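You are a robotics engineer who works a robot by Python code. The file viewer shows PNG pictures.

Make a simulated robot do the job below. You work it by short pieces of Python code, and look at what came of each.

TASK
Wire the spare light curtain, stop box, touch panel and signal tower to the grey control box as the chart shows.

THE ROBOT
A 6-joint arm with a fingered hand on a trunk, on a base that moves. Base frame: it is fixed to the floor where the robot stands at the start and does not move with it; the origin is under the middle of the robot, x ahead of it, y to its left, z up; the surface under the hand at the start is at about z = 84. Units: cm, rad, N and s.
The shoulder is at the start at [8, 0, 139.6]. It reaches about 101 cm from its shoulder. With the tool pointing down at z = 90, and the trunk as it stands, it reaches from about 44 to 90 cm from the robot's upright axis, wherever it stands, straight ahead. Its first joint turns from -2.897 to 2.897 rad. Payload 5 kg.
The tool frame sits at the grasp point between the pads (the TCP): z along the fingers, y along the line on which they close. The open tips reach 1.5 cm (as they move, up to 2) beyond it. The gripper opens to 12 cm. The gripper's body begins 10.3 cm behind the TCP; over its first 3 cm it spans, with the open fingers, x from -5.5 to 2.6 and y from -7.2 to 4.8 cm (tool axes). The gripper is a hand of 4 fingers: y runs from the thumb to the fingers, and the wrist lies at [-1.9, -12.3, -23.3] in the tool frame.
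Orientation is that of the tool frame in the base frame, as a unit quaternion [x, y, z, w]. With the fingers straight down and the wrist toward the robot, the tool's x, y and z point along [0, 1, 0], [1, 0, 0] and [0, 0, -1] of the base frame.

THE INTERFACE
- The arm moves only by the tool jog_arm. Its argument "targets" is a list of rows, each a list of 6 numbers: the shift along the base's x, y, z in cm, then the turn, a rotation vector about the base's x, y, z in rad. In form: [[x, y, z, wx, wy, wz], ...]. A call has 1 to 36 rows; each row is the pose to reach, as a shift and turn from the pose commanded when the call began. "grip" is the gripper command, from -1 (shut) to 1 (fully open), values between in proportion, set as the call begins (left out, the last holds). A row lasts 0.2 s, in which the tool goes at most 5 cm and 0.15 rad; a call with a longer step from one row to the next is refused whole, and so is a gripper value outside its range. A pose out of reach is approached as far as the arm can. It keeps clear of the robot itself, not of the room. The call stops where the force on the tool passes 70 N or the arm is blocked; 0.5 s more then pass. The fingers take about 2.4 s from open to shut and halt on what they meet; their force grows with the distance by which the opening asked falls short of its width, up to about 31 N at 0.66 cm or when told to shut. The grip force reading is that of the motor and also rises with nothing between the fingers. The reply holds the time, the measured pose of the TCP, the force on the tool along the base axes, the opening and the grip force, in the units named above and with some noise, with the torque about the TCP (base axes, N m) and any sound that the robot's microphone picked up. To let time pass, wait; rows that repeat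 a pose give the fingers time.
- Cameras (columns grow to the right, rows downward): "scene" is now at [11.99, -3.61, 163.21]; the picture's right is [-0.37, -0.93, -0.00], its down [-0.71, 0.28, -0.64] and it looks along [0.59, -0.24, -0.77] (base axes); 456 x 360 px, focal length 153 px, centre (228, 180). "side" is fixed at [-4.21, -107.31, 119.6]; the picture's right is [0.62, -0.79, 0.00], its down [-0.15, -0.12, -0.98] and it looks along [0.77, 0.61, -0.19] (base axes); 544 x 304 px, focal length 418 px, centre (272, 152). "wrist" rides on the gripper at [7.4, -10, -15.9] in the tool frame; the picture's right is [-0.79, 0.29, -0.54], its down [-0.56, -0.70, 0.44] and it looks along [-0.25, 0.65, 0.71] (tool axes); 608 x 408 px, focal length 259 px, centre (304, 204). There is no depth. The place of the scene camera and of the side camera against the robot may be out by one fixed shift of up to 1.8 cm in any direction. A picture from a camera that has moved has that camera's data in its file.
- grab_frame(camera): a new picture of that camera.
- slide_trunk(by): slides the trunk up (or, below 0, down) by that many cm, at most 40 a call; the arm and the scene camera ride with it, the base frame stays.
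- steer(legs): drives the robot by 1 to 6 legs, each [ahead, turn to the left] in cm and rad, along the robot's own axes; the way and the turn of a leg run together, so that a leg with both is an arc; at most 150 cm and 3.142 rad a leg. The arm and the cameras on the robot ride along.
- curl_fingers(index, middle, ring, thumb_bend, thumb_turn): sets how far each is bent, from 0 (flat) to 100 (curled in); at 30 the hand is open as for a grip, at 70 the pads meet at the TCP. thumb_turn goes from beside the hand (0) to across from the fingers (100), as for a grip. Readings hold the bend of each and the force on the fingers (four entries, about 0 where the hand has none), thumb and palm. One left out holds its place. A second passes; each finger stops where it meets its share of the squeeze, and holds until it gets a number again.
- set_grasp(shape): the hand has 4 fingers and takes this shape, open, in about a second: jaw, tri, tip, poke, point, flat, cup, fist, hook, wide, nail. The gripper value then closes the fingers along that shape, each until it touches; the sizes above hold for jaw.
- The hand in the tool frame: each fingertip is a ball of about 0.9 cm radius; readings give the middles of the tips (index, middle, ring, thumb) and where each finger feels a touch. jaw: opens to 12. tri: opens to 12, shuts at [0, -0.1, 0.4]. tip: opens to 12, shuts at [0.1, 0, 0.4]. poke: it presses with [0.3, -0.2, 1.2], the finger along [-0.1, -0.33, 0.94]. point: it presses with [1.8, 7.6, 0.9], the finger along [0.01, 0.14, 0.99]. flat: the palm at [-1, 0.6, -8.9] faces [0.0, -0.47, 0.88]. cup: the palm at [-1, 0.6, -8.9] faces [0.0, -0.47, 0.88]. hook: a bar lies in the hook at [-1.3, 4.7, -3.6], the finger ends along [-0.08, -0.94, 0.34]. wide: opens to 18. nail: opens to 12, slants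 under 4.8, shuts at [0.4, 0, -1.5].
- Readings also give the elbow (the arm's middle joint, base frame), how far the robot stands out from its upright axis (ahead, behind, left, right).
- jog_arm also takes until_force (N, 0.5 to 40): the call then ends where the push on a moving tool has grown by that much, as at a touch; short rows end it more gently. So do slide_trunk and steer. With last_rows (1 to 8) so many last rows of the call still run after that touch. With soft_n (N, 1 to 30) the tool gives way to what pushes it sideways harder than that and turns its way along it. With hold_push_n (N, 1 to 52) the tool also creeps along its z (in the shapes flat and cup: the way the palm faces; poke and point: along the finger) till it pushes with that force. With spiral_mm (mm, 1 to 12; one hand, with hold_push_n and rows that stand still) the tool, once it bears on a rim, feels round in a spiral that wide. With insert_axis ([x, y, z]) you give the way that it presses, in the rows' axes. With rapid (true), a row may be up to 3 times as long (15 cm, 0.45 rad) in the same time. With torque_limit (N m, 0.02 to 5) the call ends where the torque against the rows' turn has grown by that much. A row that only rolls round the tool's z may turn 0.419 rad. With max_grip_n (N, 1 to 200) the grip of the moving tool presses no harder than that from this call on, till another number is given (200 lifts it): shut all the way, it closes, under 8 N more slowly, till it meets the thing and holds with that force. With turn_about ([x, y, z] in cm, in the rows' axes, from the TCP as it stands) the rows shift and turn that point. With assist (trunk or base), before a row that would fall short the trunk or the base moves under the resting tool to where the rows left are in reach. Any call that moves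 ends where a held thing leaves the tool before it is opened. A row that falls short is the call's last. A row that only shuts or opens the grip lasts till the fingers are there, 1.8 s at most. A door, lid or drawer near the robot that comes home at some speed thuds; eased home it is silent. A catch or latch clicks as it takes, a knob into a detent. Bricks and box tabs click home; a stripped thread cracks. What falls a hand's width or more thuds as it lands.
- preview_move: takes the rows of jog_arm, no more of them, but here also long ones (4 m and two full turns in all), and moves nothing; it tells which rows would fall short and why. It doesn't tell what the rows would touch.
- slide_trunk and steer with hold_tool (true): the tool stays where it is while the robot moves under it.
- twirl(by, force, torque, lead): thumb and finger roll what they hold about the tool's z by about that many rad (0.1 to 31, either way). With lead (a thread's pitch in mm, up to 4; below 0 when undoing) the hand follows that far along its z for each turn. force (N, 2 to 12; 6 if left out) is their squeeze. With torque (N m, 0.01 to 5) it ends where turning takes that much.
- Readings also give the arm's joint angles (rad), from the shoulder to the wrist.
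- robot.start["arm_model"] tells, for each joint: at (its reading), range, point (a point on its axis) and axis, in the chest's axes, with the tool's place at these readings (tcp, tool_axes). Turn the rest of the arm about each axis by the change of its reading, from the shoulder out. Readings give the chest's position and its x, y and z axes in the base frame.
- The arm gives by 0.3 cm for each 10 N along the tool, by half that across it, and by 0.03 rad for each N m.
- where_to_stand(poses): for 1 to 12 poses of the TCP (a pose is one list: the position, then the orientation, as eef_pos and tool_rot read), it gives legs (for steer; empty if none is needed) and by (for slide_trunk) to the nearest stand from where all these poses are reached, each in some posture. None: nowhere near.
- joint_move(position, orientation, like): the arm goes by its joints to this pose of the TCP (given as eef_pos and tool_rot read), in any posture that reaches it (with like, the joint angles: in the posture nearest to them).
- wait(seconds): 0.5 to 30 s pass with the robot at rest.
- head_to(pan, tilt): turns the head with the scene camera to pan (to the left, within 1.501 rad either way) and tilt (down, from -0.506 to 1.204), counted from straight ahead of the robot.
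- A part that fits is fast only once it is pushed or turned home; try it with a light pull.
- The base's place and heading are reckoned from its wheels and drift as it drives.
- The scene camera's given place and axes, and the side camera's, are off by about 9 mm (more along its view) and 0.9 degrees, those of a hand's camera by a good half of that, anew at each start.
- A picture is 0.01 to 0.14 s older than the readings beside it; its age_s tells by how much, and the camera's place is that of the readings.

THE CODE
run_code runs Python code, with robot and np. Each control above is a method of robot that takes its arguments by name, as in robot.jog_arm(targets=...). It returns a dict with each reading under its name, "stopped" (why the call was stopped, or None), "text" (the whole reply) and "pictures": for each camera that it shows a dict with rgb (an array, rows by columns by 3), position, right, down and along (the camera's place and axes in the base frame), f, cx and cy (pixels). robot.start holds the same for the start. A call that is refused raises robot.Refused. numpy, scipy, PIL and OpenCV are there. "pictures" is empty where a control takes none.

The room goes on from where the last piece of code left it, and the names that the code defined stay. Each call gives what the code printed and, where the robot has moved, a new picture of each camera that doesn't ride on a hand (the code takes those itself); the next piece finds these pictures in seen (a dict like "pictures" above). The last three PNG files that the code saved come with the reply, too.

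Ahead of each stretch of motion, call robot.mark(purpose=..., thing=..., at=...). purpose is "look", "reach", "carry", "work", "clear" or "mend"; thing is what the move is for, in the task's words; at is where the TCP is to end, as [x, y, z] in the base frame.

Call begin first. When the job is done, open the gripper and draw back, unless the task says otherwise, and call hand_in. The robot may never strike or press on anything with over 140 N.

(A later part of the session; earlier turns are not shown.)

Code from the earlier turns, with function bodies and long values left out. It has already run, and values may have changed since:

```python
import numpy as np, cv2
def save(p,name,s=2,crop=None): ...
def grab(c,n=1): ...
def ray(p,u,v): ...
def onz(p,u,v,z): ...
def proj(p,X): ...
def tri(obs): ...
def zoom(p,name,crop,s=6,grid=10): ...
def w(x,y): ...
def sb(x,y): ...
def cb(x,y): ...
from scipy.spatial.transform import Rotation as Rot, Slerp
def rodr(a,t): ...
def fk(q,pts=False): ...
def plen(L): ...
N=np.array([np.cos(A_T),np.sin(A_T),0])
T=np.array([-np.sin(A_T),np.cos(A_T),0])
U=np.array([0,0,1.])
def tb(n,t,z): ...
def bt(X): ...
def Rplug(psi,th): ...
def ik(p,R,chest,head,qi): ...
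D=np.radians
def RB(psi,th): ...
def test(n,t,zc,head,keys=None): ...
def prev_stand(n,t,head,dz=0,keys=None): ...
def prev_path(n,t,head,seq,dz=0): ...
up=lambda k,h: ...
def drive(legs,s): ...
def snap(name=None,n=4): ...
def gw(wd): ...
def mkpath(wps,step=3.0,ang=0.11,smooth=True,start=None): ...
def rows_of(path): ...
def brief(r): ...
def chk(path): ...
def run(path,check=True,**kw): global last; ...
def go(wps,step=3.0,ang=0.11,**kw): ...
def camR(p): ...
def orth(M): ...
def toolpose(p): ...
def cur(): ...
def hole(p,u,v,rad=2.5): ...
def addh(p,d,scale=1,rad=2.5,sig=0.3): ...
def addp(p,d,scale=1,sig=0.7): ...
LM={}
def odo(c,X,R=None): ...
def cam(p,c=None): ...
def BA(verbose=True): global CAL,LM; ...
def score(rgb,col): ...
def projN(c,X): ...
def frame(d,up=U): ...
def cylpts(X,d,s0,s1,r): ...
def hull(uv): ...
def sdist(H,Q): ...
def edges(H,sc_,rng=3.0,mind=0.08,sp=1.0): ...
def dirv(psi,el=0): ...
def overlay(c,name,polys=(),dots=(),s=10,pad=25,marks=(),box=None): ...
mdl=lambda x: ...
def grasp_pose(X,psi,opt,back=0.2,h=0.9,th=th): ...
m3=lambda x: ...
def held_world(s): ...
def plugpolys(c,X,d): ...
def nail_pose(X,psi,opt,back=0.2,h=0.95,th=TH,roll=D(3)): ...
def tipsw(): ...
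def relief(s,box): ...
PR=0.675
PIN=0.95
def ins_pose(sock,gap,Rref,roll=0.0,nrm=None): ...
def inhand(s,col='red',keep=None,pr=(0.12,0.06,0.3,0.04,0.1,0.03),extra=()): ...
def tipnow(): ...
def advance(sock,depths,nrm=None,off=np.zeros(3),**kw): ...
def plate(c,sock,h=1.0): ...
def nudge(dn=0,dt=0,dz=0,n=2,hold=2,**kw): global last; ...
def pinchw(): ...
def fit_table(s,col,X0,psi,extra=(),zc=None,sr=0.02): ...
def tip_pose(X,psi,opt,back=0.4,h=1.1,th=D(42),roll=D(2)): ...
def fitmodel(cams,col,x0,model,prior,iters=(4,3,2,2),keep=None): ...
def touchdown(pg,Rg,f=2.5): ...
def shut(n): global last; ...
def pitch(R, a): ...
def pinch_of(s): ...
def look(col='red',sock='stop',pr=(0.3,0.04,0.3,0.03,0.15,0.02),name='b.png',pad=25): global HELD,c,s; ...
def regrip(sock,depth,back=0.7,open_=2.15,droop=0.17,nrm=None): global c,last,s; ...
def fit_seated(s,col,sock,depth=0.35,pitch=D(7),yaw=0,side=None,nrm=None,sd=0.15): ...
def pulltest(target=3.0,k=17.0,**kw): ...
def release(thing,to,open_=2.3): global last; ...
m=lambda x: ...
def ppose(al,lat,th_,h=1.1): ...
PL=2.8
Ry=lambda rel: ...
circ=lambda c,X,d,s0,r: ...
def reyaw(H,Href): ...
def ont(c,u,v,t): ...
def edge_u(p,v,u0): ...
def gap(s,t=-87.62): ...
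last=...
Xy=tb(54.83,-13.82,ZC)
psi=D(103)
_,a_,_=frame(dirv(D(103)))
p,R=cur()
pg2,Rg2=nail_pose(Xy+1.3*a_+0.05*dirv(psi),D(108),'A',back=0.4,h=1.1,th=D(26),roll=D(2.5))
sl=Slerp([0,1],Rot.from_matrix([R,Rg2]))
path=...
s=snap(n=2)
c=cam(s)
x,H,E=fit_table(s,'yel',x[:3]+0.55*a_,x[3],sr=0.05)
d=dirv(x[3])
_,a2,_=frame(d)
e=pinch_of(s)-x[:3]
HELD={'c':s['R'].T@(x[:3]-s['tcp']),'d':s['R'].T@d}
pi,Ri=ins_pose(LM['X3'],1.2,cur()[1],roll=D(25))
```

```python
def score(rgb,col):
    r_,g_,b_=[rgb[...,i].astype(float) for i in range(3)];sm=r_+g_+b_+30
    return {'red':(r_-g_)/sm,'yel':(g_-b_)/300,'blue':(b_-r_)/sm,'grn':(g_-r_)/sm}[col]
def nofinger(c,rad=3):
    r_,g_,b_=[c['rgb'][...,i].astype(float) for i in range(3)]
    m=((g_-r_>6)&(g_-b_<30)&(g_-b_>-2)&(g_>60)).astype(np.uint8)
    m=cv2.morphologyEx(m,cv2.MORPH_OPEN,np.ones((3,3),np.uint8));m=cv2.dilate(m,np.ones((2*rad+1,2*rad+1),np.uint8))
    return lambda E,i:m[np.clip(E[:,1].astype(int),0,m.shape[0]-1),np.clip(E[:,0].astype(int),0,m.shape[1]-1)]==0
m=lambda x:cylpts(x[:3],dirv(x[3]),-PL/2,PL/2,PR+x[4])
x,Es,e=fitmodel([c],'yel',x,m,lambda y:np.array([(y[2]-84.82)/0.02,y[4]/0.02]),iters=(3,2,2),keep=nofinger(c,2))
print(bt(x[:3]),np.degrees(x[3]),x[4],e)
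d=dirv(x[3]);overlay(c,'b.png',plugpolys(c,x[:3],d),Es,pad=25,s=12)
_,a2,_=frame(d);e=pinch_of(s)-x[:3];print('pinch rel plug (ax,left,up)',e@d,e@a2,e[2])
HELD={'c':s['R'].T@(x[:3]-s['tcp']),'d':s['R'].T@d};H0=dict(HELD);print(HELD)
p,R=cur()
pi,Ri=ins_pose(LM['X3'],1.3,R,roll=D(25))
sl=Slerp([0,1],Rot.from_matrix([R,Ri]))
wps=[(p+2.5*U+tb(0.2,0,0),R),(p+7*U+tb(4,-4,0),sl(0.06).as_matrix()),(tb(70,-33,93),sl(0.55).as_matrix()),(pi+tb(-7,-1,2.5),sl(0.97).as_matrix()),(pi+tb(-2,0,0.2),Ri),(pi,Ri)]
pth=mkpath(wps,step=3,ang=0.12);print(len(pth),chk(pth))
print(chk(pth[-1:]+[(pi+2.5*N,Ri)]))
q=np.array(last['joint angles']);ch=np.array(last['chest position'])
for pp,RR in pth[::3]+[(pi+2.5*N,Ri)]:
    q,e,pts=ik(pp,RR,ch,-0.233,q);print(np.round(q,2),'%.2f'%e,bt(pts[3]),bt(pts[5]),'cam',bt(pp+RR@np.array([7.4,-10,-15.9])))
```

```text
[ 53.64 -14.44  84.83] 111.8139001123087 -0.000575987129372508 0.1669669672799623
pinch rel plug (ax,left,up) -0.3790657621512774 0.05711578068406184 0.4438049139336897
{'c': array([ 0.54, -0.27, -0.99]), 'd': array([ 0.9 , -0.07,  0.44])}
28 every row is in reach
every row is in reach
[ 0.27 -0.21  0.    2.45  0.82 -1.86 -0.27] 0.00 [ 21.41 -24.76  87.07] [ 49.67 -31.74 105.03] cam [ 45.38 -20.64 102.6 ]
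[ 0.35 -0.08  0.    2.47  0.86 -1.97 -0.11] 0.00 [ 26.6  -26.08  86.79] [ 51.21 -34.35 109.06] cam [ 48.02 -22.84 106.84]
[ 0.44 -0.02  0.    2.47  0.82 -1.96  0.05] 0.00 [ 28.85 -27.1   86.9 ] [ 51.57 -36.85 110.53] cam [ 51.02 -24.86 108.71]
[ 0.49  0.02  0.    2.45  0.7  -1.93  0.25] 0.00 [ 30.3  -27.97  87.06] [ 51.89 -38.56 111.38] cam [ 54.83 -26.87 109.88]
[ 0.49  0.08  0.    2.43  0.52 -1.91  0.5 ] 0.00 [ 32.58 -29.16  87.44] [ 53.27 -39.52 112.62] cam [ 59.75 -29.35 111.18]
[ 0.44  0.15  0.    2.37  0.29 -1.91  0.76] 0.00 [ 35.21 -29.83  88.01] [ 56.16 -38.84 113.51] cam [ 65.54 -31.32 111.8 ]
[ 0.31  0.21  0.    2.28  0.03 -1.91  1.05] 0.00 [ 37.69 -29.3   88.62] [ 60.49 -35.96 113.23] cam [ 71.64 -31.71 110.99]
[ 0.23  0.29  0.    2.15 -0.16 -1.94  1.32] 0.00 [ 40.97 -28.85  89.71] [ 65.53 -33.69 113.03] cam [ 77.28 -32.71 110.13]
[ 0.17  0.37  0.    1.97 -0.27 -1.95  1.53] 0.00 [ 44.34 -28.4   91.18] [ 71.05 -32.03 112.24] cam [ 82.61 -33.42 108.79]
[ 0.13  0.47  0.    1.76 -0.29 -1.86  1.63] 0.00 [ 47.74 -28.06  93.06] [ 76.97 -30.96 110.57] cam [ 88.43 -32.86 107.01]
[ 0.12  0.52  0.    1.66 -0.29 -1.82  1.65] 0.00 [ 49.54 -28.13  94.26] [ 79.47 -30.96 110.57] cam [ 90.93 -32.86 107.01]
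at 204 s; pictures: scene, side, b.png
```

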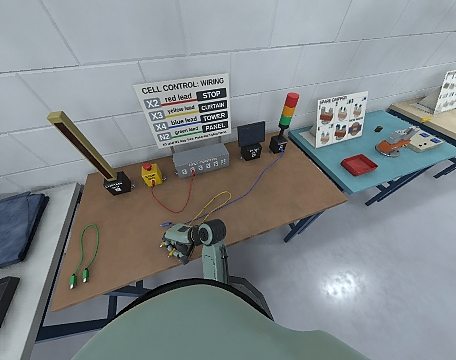

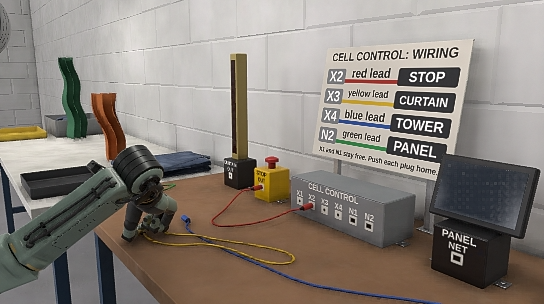

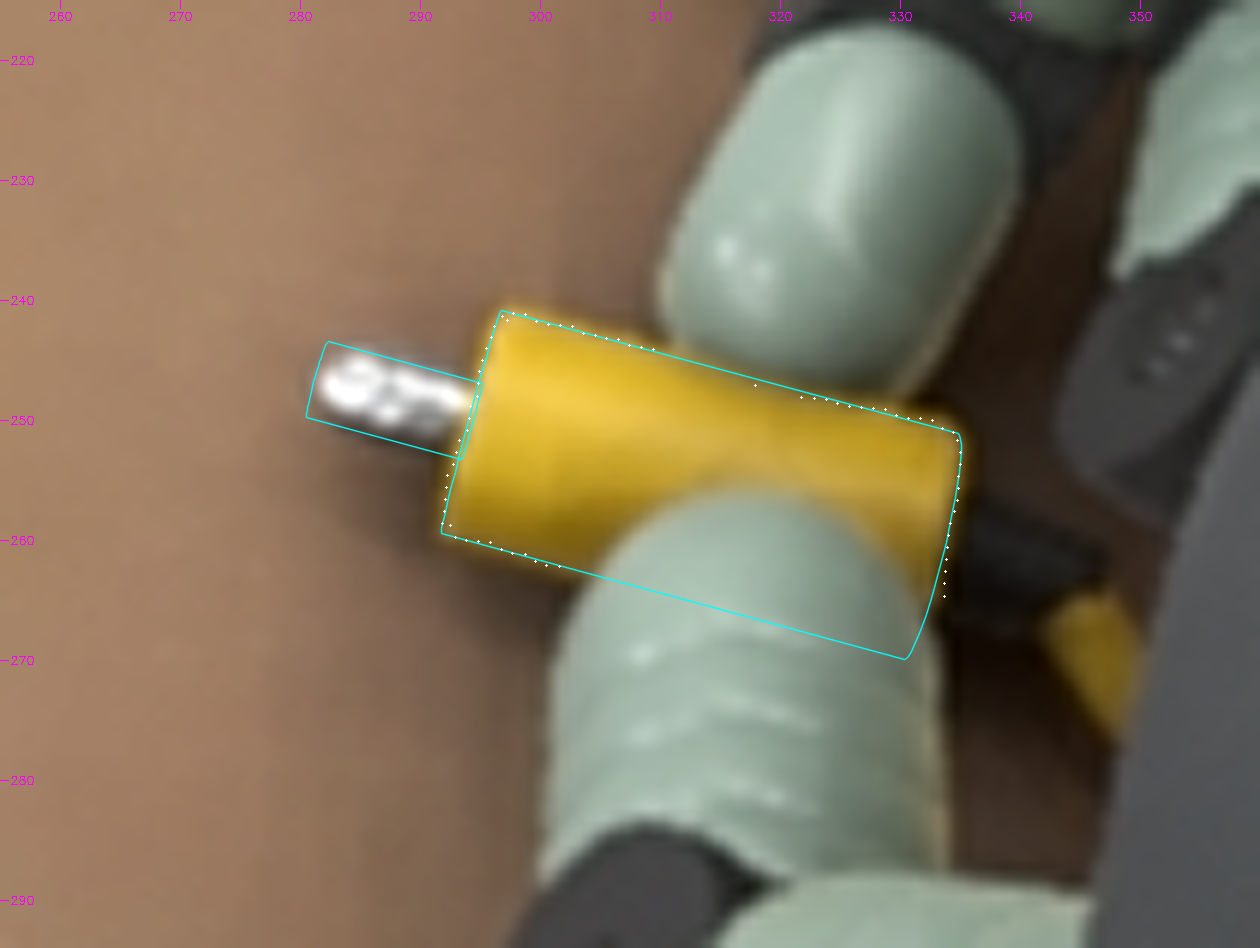

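```python
def inhand(s,col='red',keep='auto',pr=(0.12,0.06,0.3,0.04,0.1,0.03),extra=()):
    c=cam(s);X0,d0=held_world(s);d0,a,b=frame(d0)
    if keep=='auto': keep=nofinger(c,2) if not extra else None
    def pose(x): 
        d=d0+x[3]*a+x[4]*b;return X0+x[0]*d0+x[1]*a+x[2]*b,d/np.linalg.norm(d)
    m=lambda x:cylpts(*pose(x),-PL/2,PL/2,PR+x[5])
    x,Es,e=fitmodel([c]+list(extra),col,np.zeros(6),m,lambda y:3*y/np.array(pr),iters=(4,3,2),keep=keep)
    X,d=pose(x);print('inhand d(ax,left,up)',x[:3],'yaw,pitch',np.degrees(x[3:5]),'dr %.3f res %.2f'%(x[5],e),len(Es[0]))
    return {'c':s['R'].T@(X-s['tcp']),'d':s['R'].T@d},Es[0]
def inhand_t(s,col,pr=(0.2,0.04,0.3,0.02,0.2,0.02)):
    """priors in tool axes: along plug, along pinch line, the third"""
    c=cam(s);X0,d0=held_world(s);a=-s['R'][:,1];a=a-(a@d0)*d0;a/=np.linalg.norm(a);b=np.cross(d0,a)
    def pose(x): 
        d=d0+x[3]*a+x[4]*b;return X0+x[0]*d0+x[1]*a+x[2]*b,d/np.linalg.norm(d)
    m=lambda x:cylpts(*pose(x),-PL/2,PL/2,PR+x[5])
    x,Es,e=fitmodel([c],col,np.zeros(6),m,lambda y:3*y/np.array(pr),iters=(4,3,2),keep=nofinger(c,2))
    X,d=pose(x);print('inhand d(ax,left,up)',x[:3],'yaw,pitch',np.degrees(x[3:5]),'dr %.3f res %.2f'%(x[5],e),len(Es[0]))
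    return {'c':s['R'].T@(X-s['tcp']),'d':s['R'].T@d},Es[0]
def look(col='red',sock='stop',pr=(0.2,0.04,0.3,0.02,0.2,0.02),name='b.png',pad=25):
    global HELD,s,c
    s=snap(n=2);c=cam(s);HELD,E=inhand_t(s,col,pr=pr);X,d=held_world(s)
    print('tip-sock',bt(X+(PL/2+PIN)*d-LM[sock]),'dir',bt(d),'centre-pinch',bt(X-pinch_of(s)))
    overlay(c,name,plugpolys(c,X,d),[E],marks=[proj(c,LM[sock])],pad=pad,s=11)
pi,Ri=ins_pose(LM['X3'],2.5,R,roll=D(25))
sl=Slerp([0,1],Rot.from_matrix([R,Ri]))
robot.mark(purpose="carry",thing="yellow lead, first plug to X3",at=list(map(float,pi)))
last=robot.slide_trunk(by=5);brief(last)
p,R=cur()
wps=[(p+2.5*U+tb(4,-4,0),sl(0.06).as_matrix()),(tb(70,-33,93),sl(0.55).as_matrix()),(pi+tb(-6,-1,2.5),sl(0.97).as_matrix()),(pi+tb(-1.5,0,0.2),Ri),(pi,Ri)]
go(wps,step=3,ang=0.12)
look('yel','X3');save(s,'a.png',2)
```

```text
t 204.8 stopped None tcp(tab) [ 53.93 -14.31  88.52] F(tab) [-0.25  0.14  0.5 ] M [-0.03, 0.0, -0.04] w 0.55 gf 6.0 ff [5.2, 0.1, 0.0, 0.0, 5.3, 0.0]
    fingertips: [[0.47, 1.03, -1.4], [-1.07, -0.25, -6.95], [-3.33, -0.56, -7.85], [0.2, -1.6, -1.67]]
    touch: [[0.45, 0.43, -1.32], -, -, [0.27, -0.91, -1.37]]
t 210.5 stopped None tcp(tab) [ 86.94 -35.38  86.91] F(tab) [-0.01  0.41  0.2 ] M [0.02, 0.02, -0.01] w 0.55 gf 5.7 ff [5.1, 0.0, 0.0, 0.1, 5.1, 0.0]
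    fingertips: [[0.47, 1.03, -1.4], [-1.07, -0.25, -6.95], [-3.33, -0.56, -7.85], [0.19, -1.55, -1.61]]
    touch: [[0.4, 0.39, -1.29], -, -, [0.18, -0.75, -1.41]]
    joints allow a turn about the tool's z of: [0.524, -3.84]
inhand d(ax,left,up) [-0.01  0.   -0.11] yaw,pitch [0.07 0.07] dr 0.001 res 0.15 70
tip-sock [-2.33  0.02 -0.12] dir [1. 0. 0.] centre-pinch [ 0.4   0.17 -0.45]
at 210 s; pictures: scene, side, b.png, a.png
```

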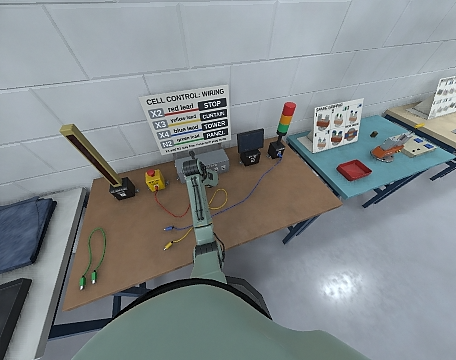

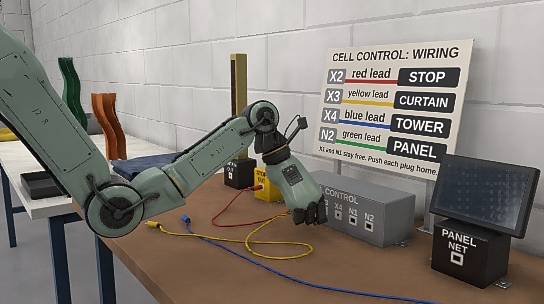

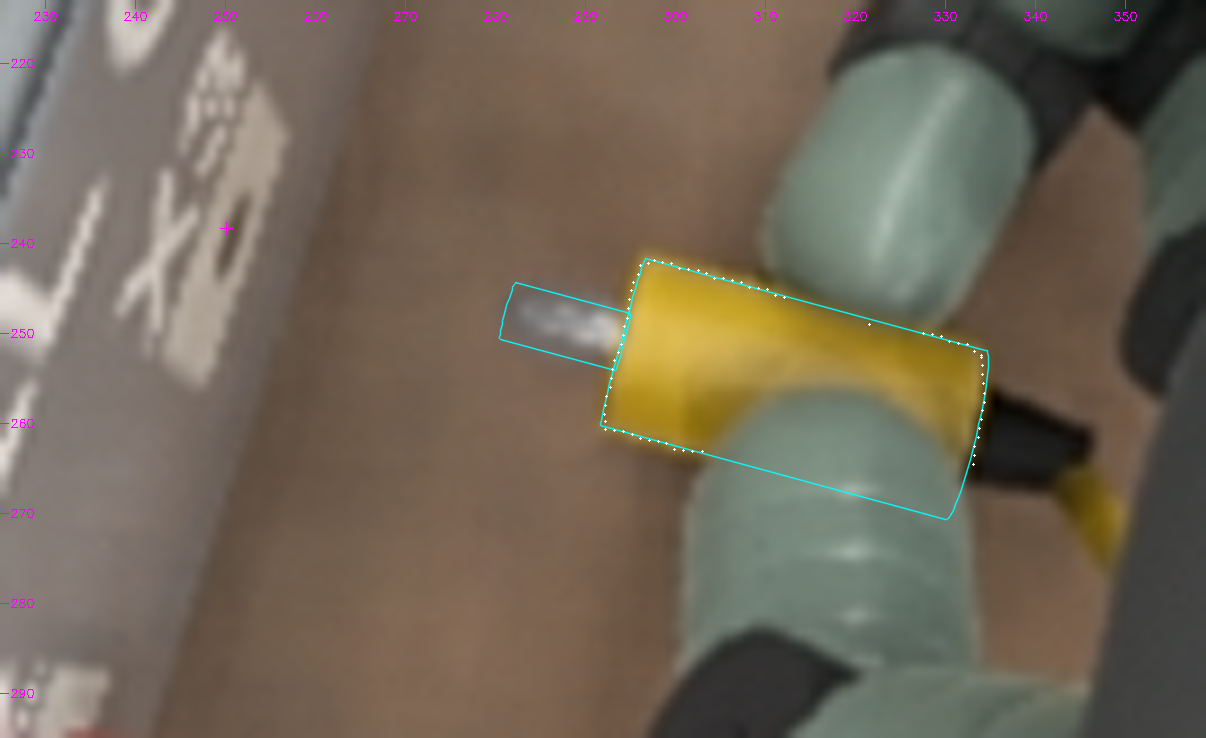

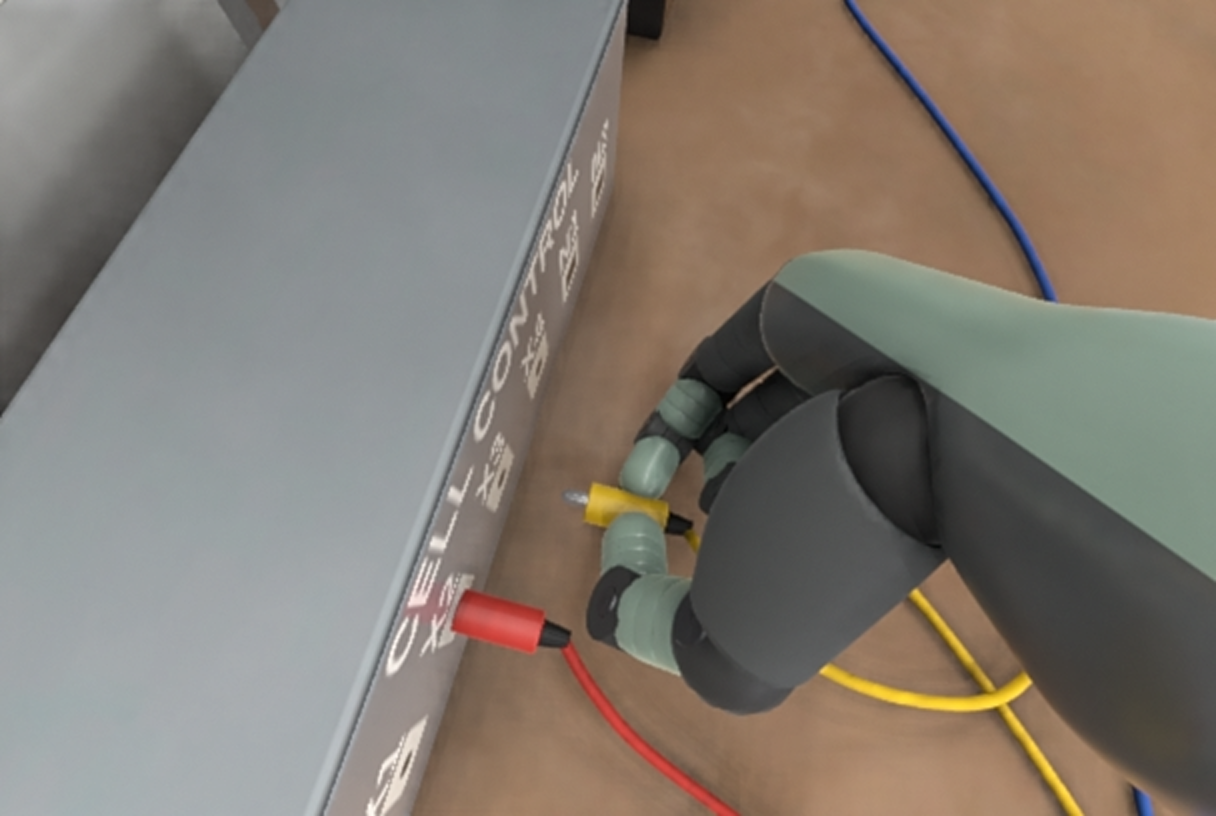

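```python
off=tb(0,0.05,0)
robot.mark(purpose="work",thing="yellow plug into X3",at=list(map(float,cur()[0]+3*N)))
advance(LM['X3'],[-1.7,-1.1,-0.6,-0.3],off=off)
look('yel','X3',name=None)
advance(LM['X3'],[-0.15,0,0.15,0.3,0.45,0.6,0.8],off=off,until_force=3)
look('yel','X3');save(s,'a.png',2)
```

```text
t 211.6 stopped None tcp(tab) [ 88.96 -35.35  87.2 ] F(tab) [ 0.29  0.08 -0.1 ] M [0.0, 0.04, -0.01] w 0.55 gf 5.7 ff [5.1, 0.0, 0.0, 0.0, 5.2, 0.1]
    fingertips: [[0.47, 1.03, -1.4], [-1.07, -0.25, -6.95], [-3.33, -0.56, -7.85], [0.19, -1.55, -1.61]]
    touch: [[0.39, 0.37, -1.19], -, -, [0.18, -0.76, -1.43]]
    joints allow a turn about the tool's z of: [0.524, -4.189]
tip-sock [-0.47  0.01  0.24]
inhand d(ax,left,up) [ 0.    0.   -0.01] yaw,pitch [0.05 0.55] dr 0.003 res 0.17 73
tip-sock [-0.46  0.01  0.25] dir [1.   0.   0.01] centre-pinch [ 0.41  0.17 -0.46]
t 213.2 stopped stopped in row 6: the force on the tool changed by as much as was asked; the commanded pose now lies on the row's line, as far along as the tool got tcp(tab) [ 89.46 -35.35  86.87] F(tab) [-1.56  0.41  0.2 ] M [-0.03, -0.05, 0.01] w 0.56 gf 6.4 ff [5.2, 0.0, 0.0, 0.0, 5.4, 0.0]
    fingertips: [[0.47, 1.03, -1.4], [-1.07, -0.25, -6.95], [-3.36, -0.45, -7.81], [0.19, -1.55, -1.61]]
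    touch: [[0.44, 0.43, -1.28], -, -, [0.29, -0.78, -1.33]]
    joints allow a turn about the tool's z of: [0.698, -4.189]
    stopped in row 6: the force on the tool changed by as much as was asked; the commanded pose now lies on the row's line, as far along as the tool got
tip-sock [ 0.25  0.02 -0.09]
inhand d(ax,left,up) [0.02 0.   0.04] yaw,pitch [-0.01  1.31] dr 0.003 res 0.18 76
tip-sock [ 0.27 -0.01 -0.01] dir [ 1.   -0.01  0.03] centre-pinch [ 0.43  0.16 -0.43]
at 213 s; pictures: scene, side, b.png, a.png
```

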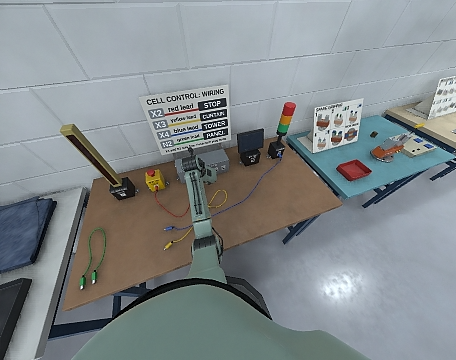

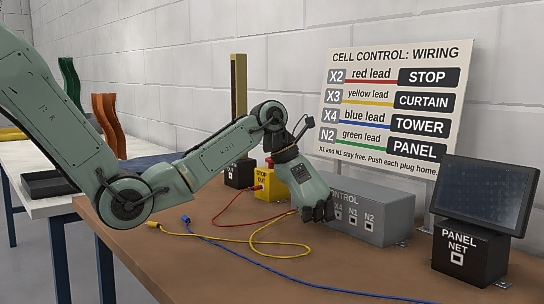

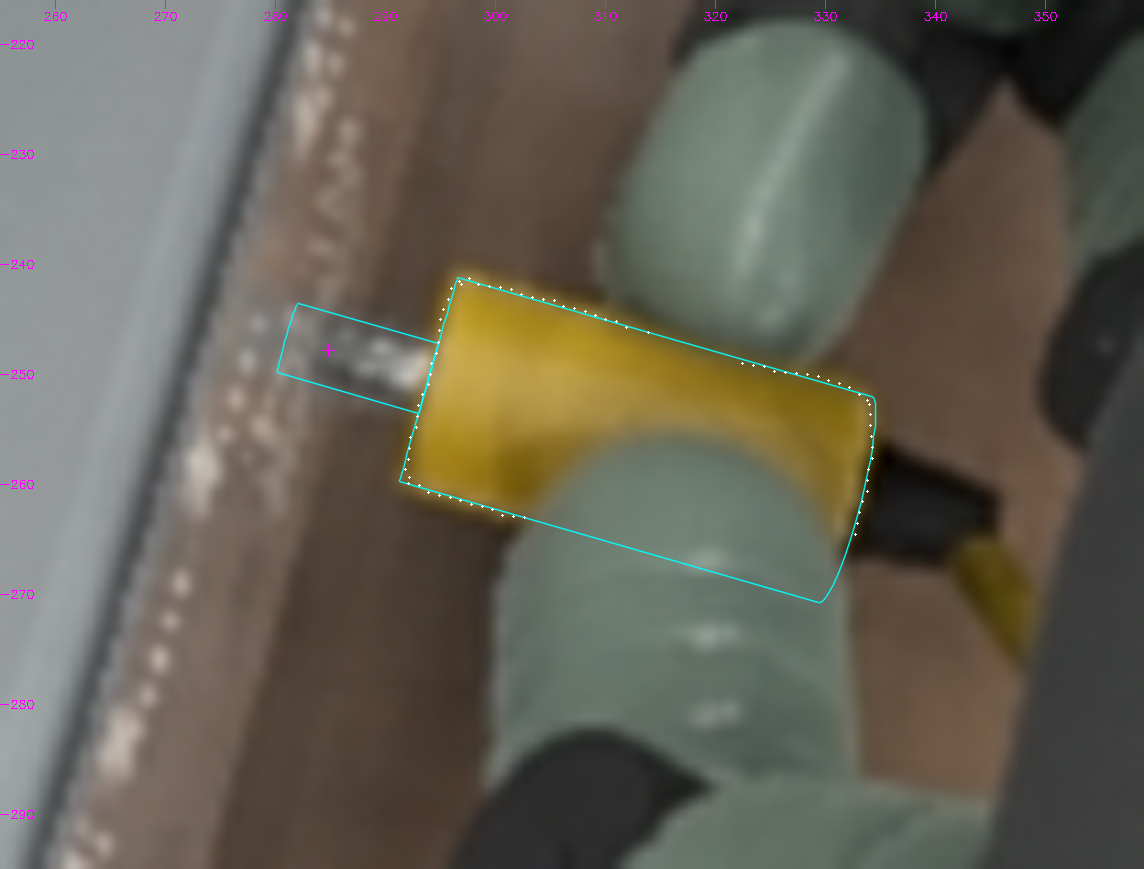

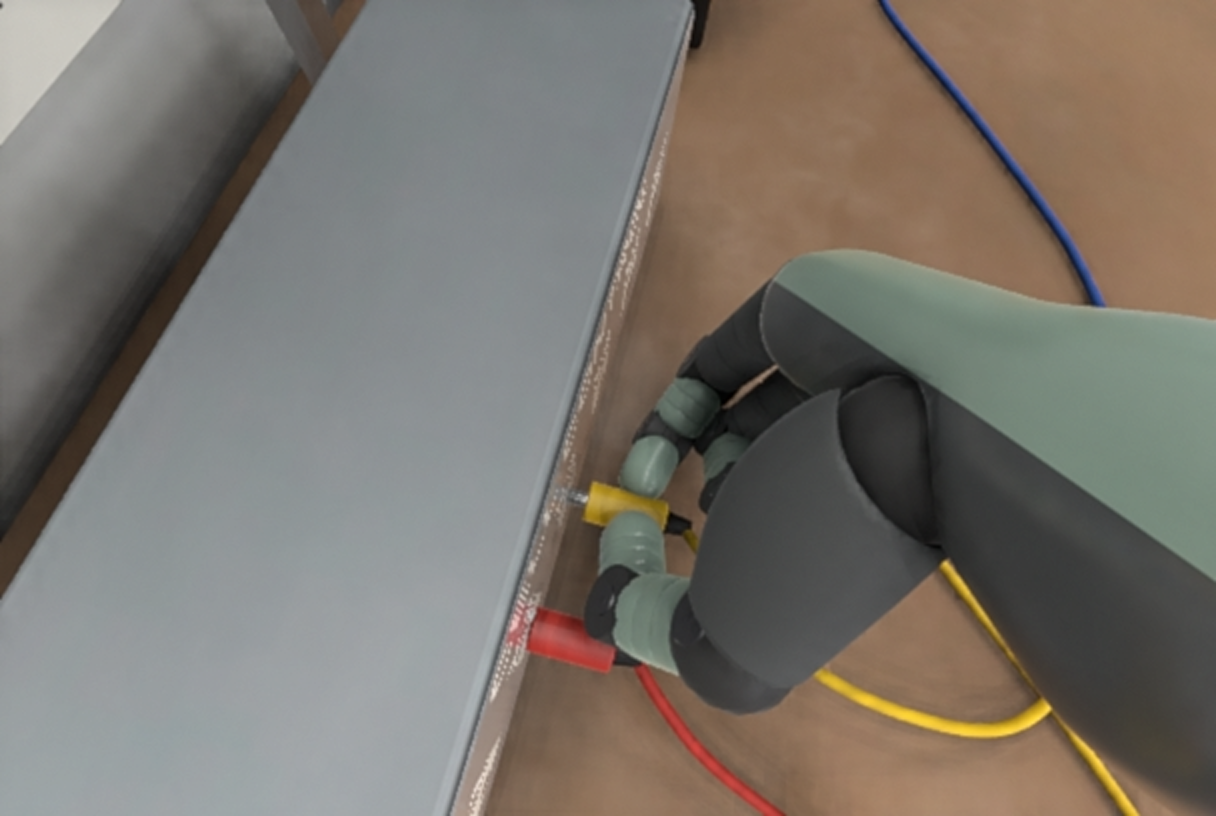

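```python
tgt=regrip('X3',0.3,back=0.6,open_=2.15,droop=0.3)
X,d,E,dep=fit_seated(s,'yel','X3',depth=0.3,pitch=D(8))
overlay(c,'b.png',plugpolys(c,X,d),[E],marks=[proj(c,LM['X3'])],pad=30,s=11)
print('axis pt - pinch',bt(X-0.6*d-pinch_of(s)))
sd=grab('side',3);zoom(sd,'a.png',(270,185,360,240),12)
```

```text
shift [-0.14  0.15 -0.64]
t 215.5 stopped None tcp(tab) [ 89.18 -35.12  86.21] F(tab) [-0.49 -0.86  0.3 ] M [-0.02, -0.03, 0.01] w 2.25 gf 0.1 ff [0.1, 0.0, 0.0, 0.1, 0.0, 0.1]
    fingertips: [[0.38, 1.95, -1.48], [-1.22, -0.36, -5.62], [-3.29, -0.87, -6.62], [0.25, -2.02, -1.58]]
    joints allow a turn about the tool's z of: [0.698, -4.363]
left [0.12 0.09 0.13]
seated depth 0.26 yaw,pitch [-1.04  2.86] off [ 0.01 -0.01] dr -0.012 res 1.41 49
axis pt - pinch [0.08 0.15 0.29]
at 215 s; pictures: scene, side, b.png, a.png
```

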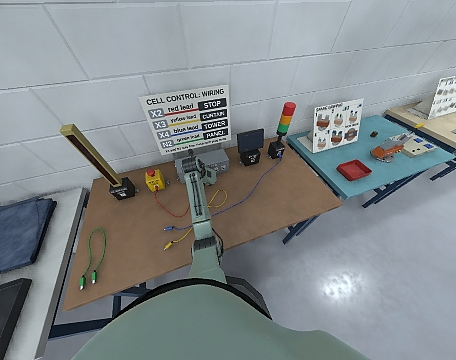

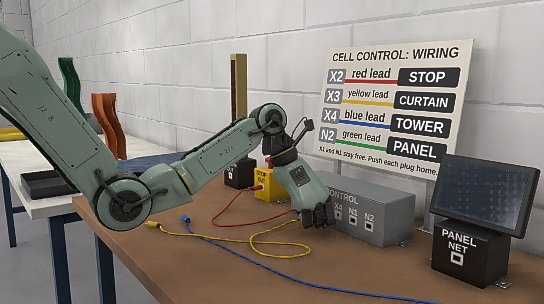

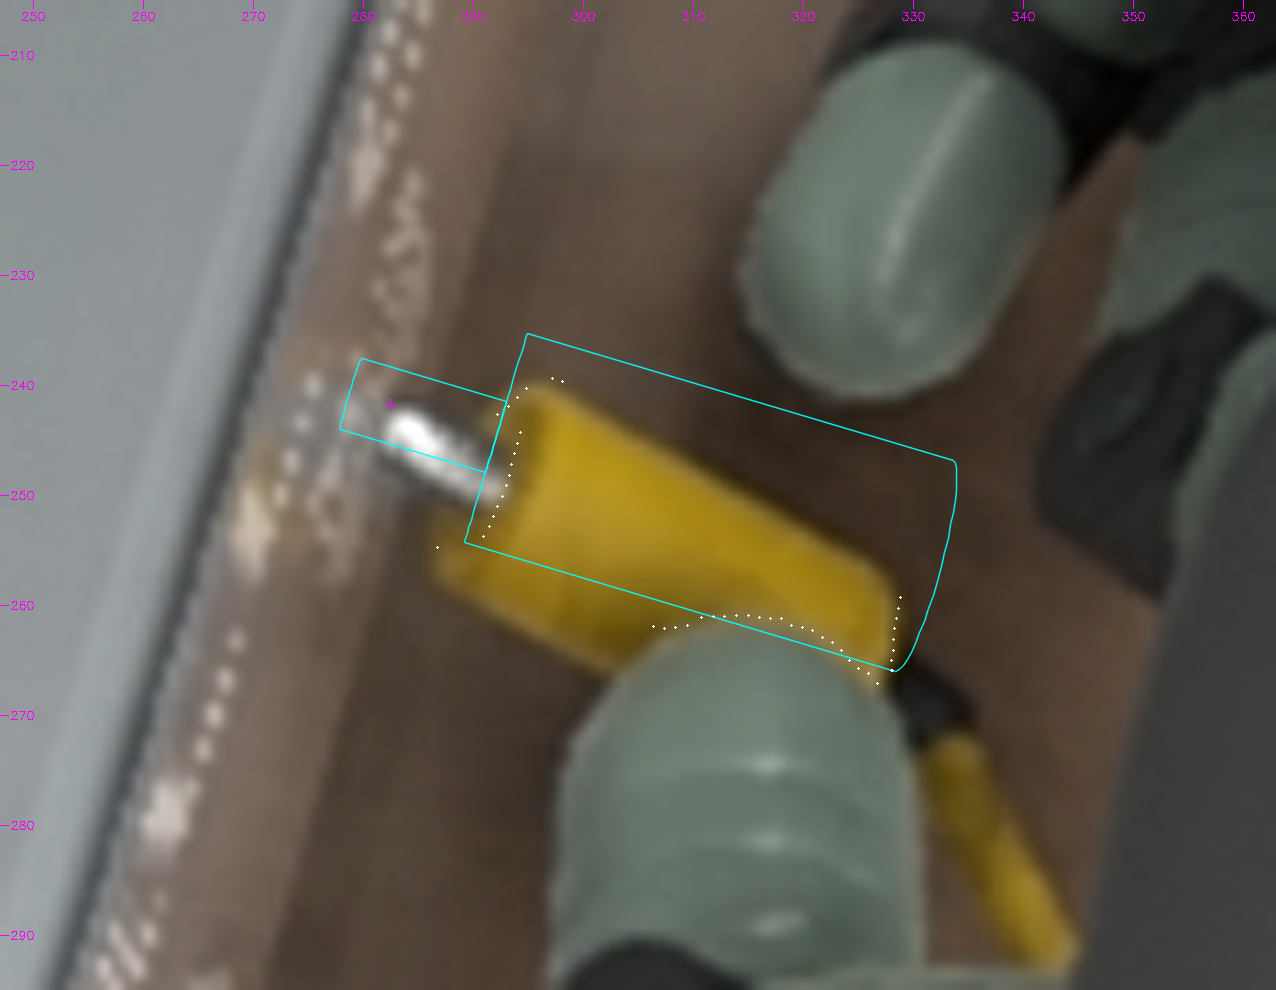

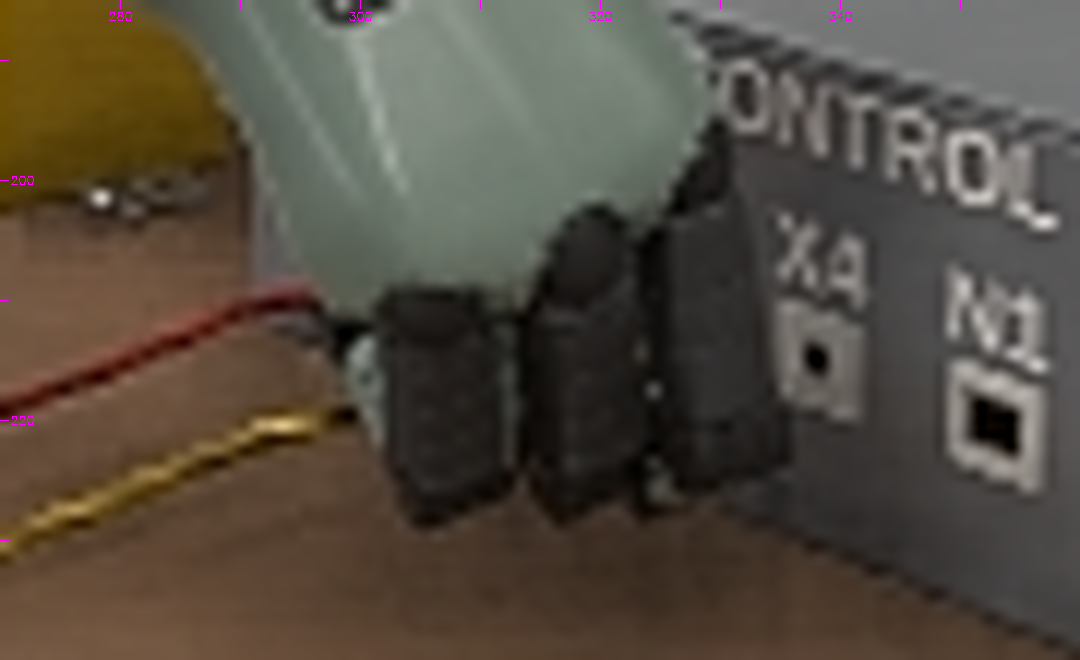

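```python
def fit_seated(s,col,sock,depth=0.35,pitch=D(7),yaw=0,side=None,nrm=None,sd=0.15,multi=True):
    nrm=N if nrm is None else nrm
    c=cam(s);_,a,b=frame(nrm)
    def pose(x):
        d=nrm+x[1]*a+x[2]*b;d/=np.linalg.norm(d)
        return LM[sock]+x[3]*a+x[4]*b+(x[0]-PIN-PL/2)*d,d
    m=lambda x:cylpts(*pose(x),-PL/2,PL/2,PR+x[5])
    best=None;kp=nofinger(c,2)
    for pt,yw in ([(pitch,yaw)] if not multi else [(pitch+dp,yaw+dy) for dp in (0,0.15,0.3) for dy in (-0.15,0,0.15)]):
        x0=np.array([depth,yw,pt,0,0,0.])
        try: x,Es,e=fitmodel([c],col,x0,m,lambda y:2*(y-x0)/np.array([sd,0.3,0.3,0.06,0.06,0.02]),iters=(5,4,3,2),keep=kp)
        except Exception as ex: continue
        sc_=np.sum(np.abs(sdist(hull(projN(c,m(x))),Es[0]))<0.4)
        if best is None or sc_>best[0]: best=(sc_,x,Es,e)
    sc_,x,Es,e=best
    X,d=pose(x);print('seated depth %.2f'%x[0],'yaw,pitch',np.degrees(np.arctan(x[1:3])),'off',x[3:5],'dr %.3f res %.2f'%(x[5],e),len(Es[0]),sc_)
    return X,d,Es[0],x[0]
X,d,E,dep=fit_seated(s,'yel','X3',depth=0.25,pitch=D(10))
overlay(c,'b.png',plugpolys(c,X,d),[E],marks=[proj(c,LM['X3'])],pad=30,s=11)
print('axis pt - pinch',bt(X-0.6*d-pinch_of(s)), 'tail',bt(X-(PL/2+0.93)*d))
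cs=cam(sd);print(proj(cs,X-(PL/2+0.93)*d))
for pt in (15,20,25,30):
    dd=np.cos(D(pt))*(N-0.1*T)/1.005+np.sin(D(pt))*U;print(pt,proj(cs,LM['X3']+(0.25-PIN-PL-0.93)*dd))
```

```text
seated depth 0.09 yaw,pitch [-9.78 28.25] off [ 0.11 -0.02] dr 0.005 res 0.17 77 74
axis pt - pinch [ 0.27  0.63 -0.93] tail [ 87.72 -34.8   85.96]
[309.37 221.2 ]
15 [309.7 217.7]
20 [310.08 219.12]
25 [310.56 220.47]
30 [311.15 221.73]
at 215 s; pictures: b.png
```

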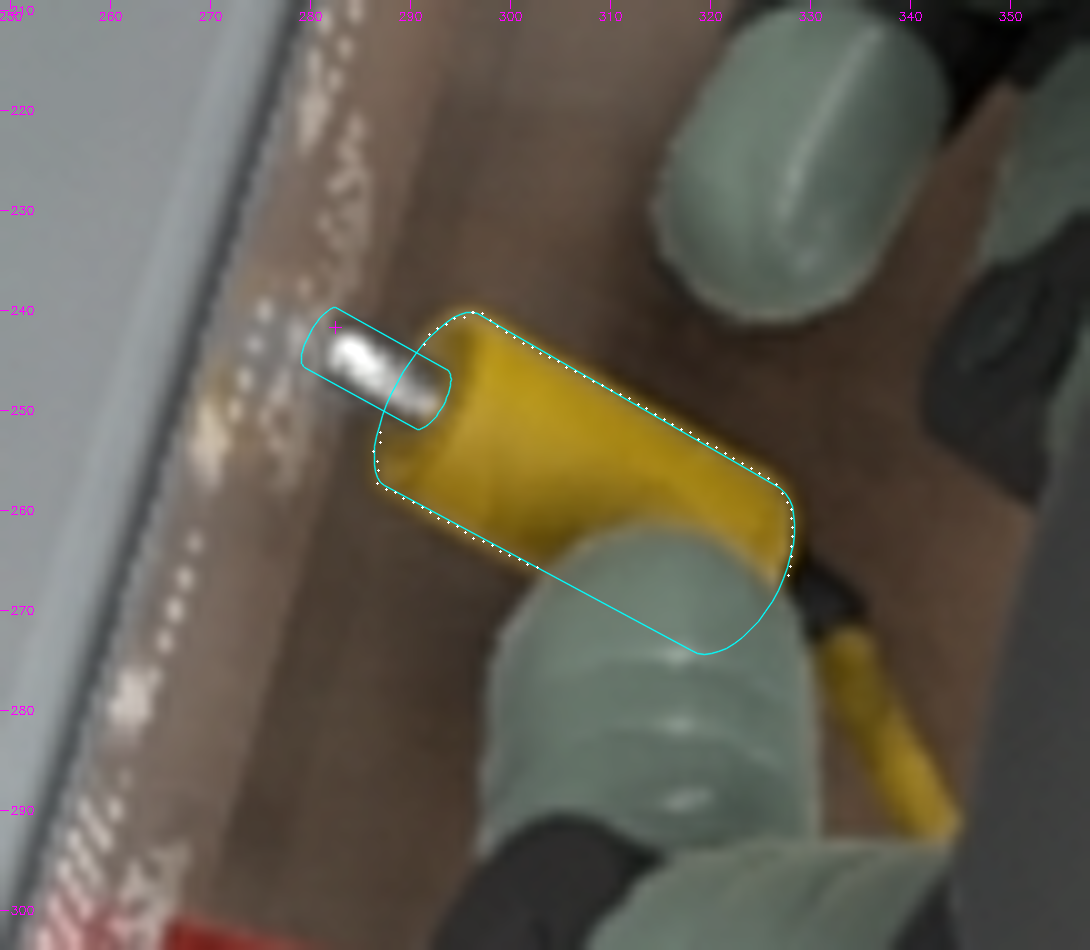

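```python
p,R=cur();pc=pinch_of(s)
tgt=X-0.25*d
dv=tgt-pc;ya=-R[:,1];dv=dv-0.5*(dv@ya)*ya;print(bt(dv))
R2=rodr(N,D(4))@R
p2=pc+dv-R2@R.T@(pc-p)
sl=Slerp([0,1],Rot.from_matrix([R,R2]))
run([(p+(p2-p)*f,sl(f).as_matrix()) for f in (0.4,0.8,1,1)],check=False,until_force=3)
s=snap(n=2);c=cam(s)
X,d,E,dep=fit_seated(s,'yel','X3',depth=0.12,pitch=D(27),yaw=D(-10),multi=False)
overlay(c,'b.png',plugpolys(c,X,d),[E],marks=[proj(c,LM['X3'])],pad=30,s=11)
def relp(s,X,d):
    ya=-s['R'][:,1];ya=ya-(ya@d)*d;ya/=np.linalg.norm(ya);e=pinch_of(s)-X
    print('pinch rel plug: axial %.2f thumbward %.2f up %.2f'%(e@d,e@ya,e@np.cross(d,ya)));return ya,np.cross(d,ya),e
relp(s,X,d);save(s,'a.png',2)
```

```text
[ 0.57  0.45 -0.82]
t 217.0 stopped stopped in row 4: the force on the tool changed by as much as was asked; the commanded pose now lies on the row's line, as far along as the tool got tcp(tab) [ 89.87 -34.75  85.53] F(tab) [ 0.65 -0.86  1.2 ] M [0.07, -0.01, 0.01] w 2.26 gf 0.0 ff [0.1, 0.1, 0.0, 0.1, 1.2, 0.0]
    fingertips: [[0.38, 1.95, -1.48], [-1.22, -0.36, -5.62], [-3.29, -0.87, -6.62], [0.25, -2.02, -1.58]]
    touch: [-, -, -, [-0.29, -4.35, -1.27]]
    joints allow a turn about the tool's z of: [0.873, -4.363]
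    stopped in row 4: the force on the tool changed by as much as was asked; the commanded pose now lies on the row's line, as far along as the tool got
seated depth 0.15 yaw,pitch [-9.35 28.46] off [0.01 0.  ] dr 0.006 res 0.09 87 85
pinch rel plug: axial -0.22 thumbward -0.23 up 0.15
at 217 s; pictures: scene, side, b.png, a.png
```

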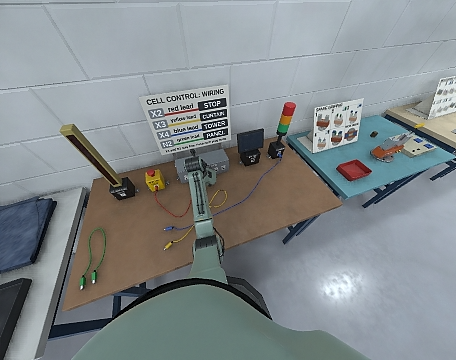

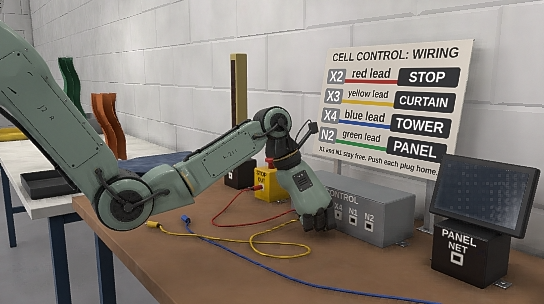

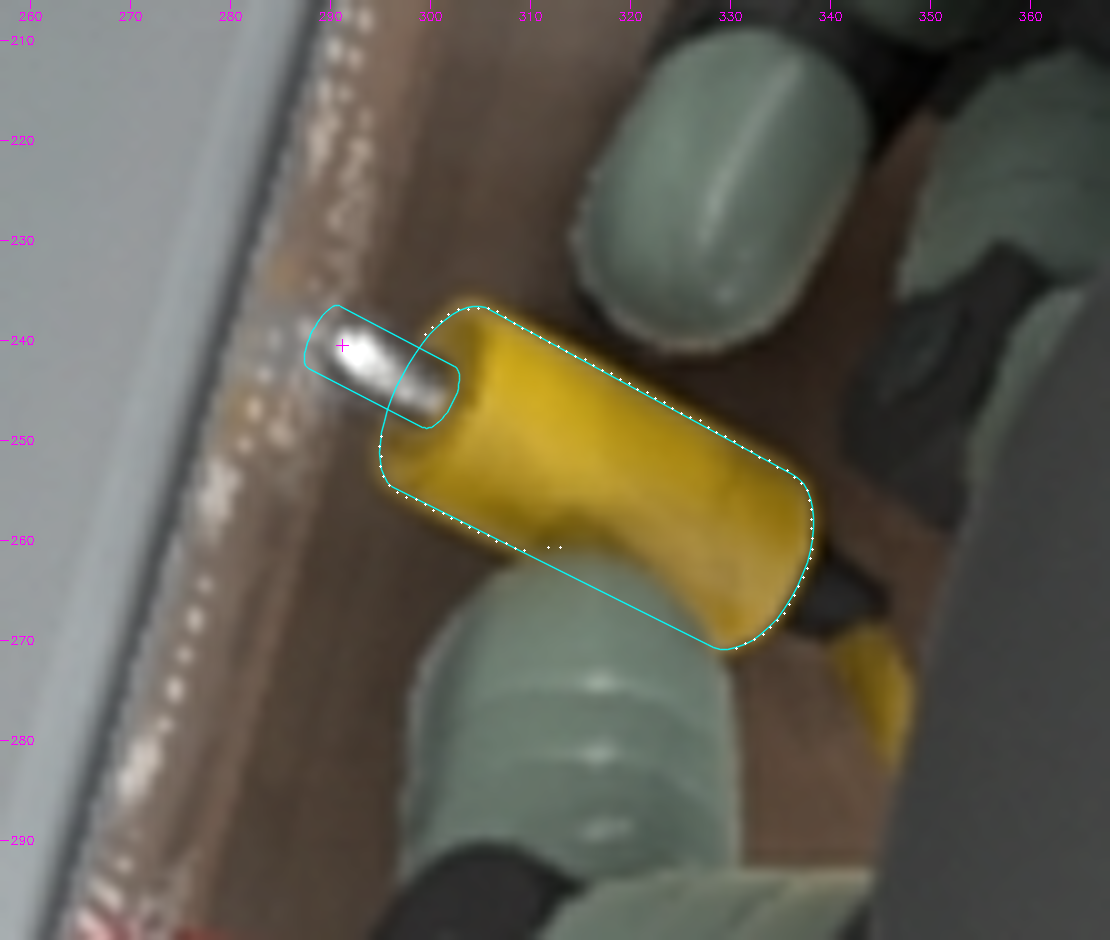

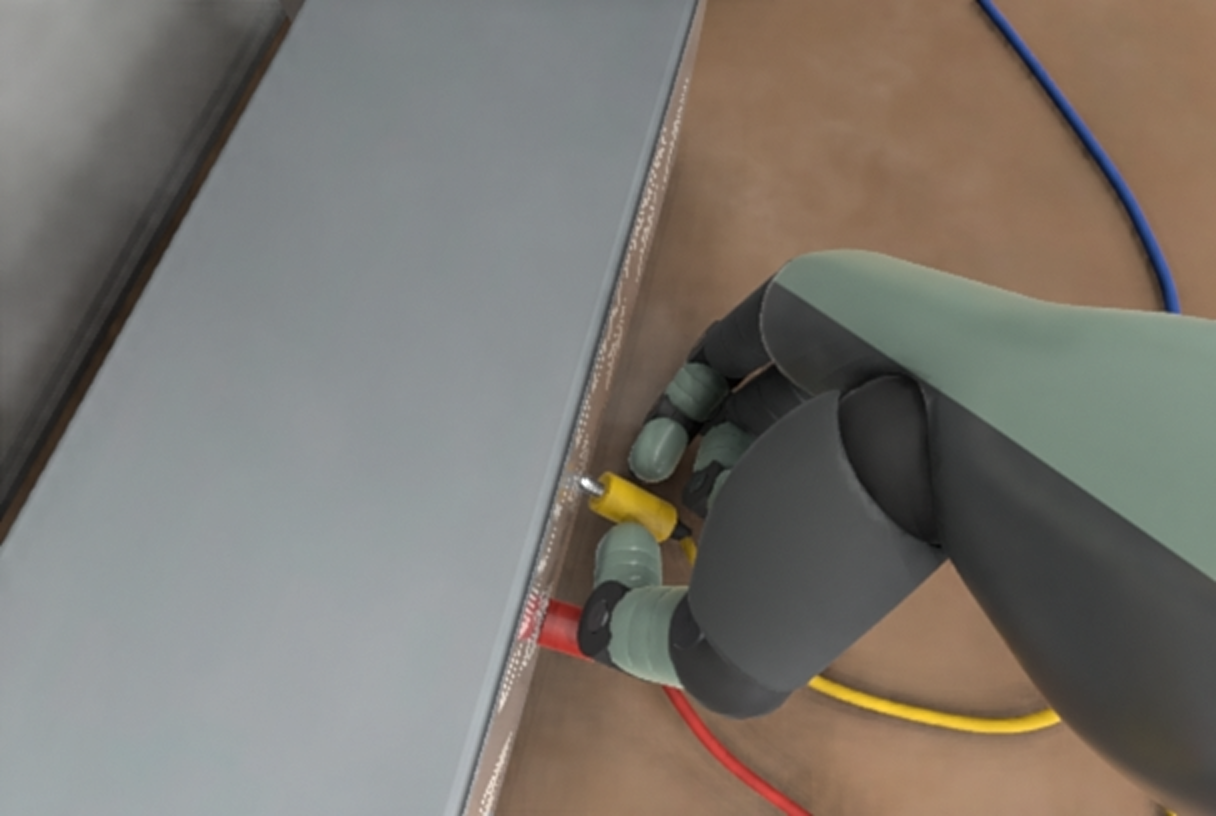

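```python
shut(9)
s=snap(n=2);c=cam(s)
X,d,E,dep=fit_seated(s,'yel','X3',depth=0.15,pitch=D(27),yaw=D(-5),multi=False)
ya,up,e=relp(s,X,d)
def level(sock,s,X,d,dep,dep1=0.4,n=5,extra=np.zeros(3),**kw):
    ya,up,e=relp(s,X,d);p,R=s['tcp'],s['R'];pc=pinch_of(s)
    ya1=-R[:,1]-(-R[:,1]@N)*N;ya1/=np.linalg.norm(ya1);up1=np.cross(N,ya1)
    path=[]
    for f in np.arange(1,n+1)/n:
        dd=d*(1-f)+N*f;dd/=np.linalg.norm(dd)
        q=LM[sock]+(dep+(dep1-dep)*f-PIN-PL/2+e@d)*dd+(e@up)*(up*(1-f)+up1*f)+f*extra
        q0=LM[sock]+(dep-PIN-PL/2+e@d)*d+(e@up)*up
        path.append((p+(q-pc)-(1-f)*(q0-pc),R))
    print('total',bt(path[-1][0]-p))
    return run(path+path[-1:],check=False,**kw)
overlay(c,'a.png',plugpolys(c,X,d),[E],marks=[proj(c,LM['X3'])],pad=30,s=11)
if abs(e@up)<0.35:
    level('X3',s,X,d,dep,dep1=0.42)
    s=snap(n=2);c=cam(s)
    X,d,E,dep=fit_seated(s,'yel','X3',depth=0.3,pitch=D(0),yaw=0,multi=True)
    relp(s,X,d)
    overlay(c,'b.png',plugpolys(c,X,d),[E],marks=[proj(c,LM['X3'])],pad=30,s=11)
```

```text
t 218.5 stopped None tcp(tab) [ 89.87 -34.74  85.52] F(tab) [ 0.1  -0.39  1.1 ] M [0.07, 0.03, -0.01] w 0.86 gf 3.6 ff [3.4, 0.1, 0.0, 0.1, 4.2, 0.0]
    mean force: [0.14, 0.16, 1.05]
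    fingertips: [[0.5, 1.2, -1.52], [-1.1, -0.37, -6.25], [-3.28, -0.78, -7.18], [0.31, -1.63, -1.7]]
    touch: [[0.46, 0.55, -1.5], -, -, [0.39, -0.92, -1.47]]
    joints allow a turn about the tool's z of: [0.873, -4.363]
[array([ 89.65, -36.64,  86.52]), array([ 89.59, -34.13,  87.86])]
seated depth 0.15 yaw,pitch [-8.99 28.96] off [0.02 0.  ] dr 0.005 res 0.14 64 62
pinch rel plug: axial -0.09 thumbward -0.03 up 0.23
pinch rel plug: axial -0.09 thumbward -0.03 up 0.23
total [ 0.08 -0.32  1.14]
t 220.2 stopped None tcp(tab) [ 89.87 -34.99  86.67] F(tab) [-2.33  0.2  -1.5 ] M [0.0, -0.03, -0.03] w 0.83 gf 9.0 ff [6.8, 0.0, 0.0, 0.0, 6.2, 0.0]
    fingertips: [[0.68, 0.99, -1.48], [-1.08, -0.32, -6.91], [-3.27, -0.47, -7.64], [0.3, -1.64, -1.73]]
    touch: [[0.47, 0.43, -1.42], -, -, [0.22, -0.8, -1.53]]
    joints allow a turn about the tool's z of: [0.698, -4.363]
seated depth 0.27 yaw,pitch [-1.7   1.55] off [ 0.11 -0.01] dr -0.003 res 0.20 77 62
pinch rel plug: axial 0.10 thumbward 0.14 up 0.32
at 220 s; pictures: scene, side, a.png, b.png
```

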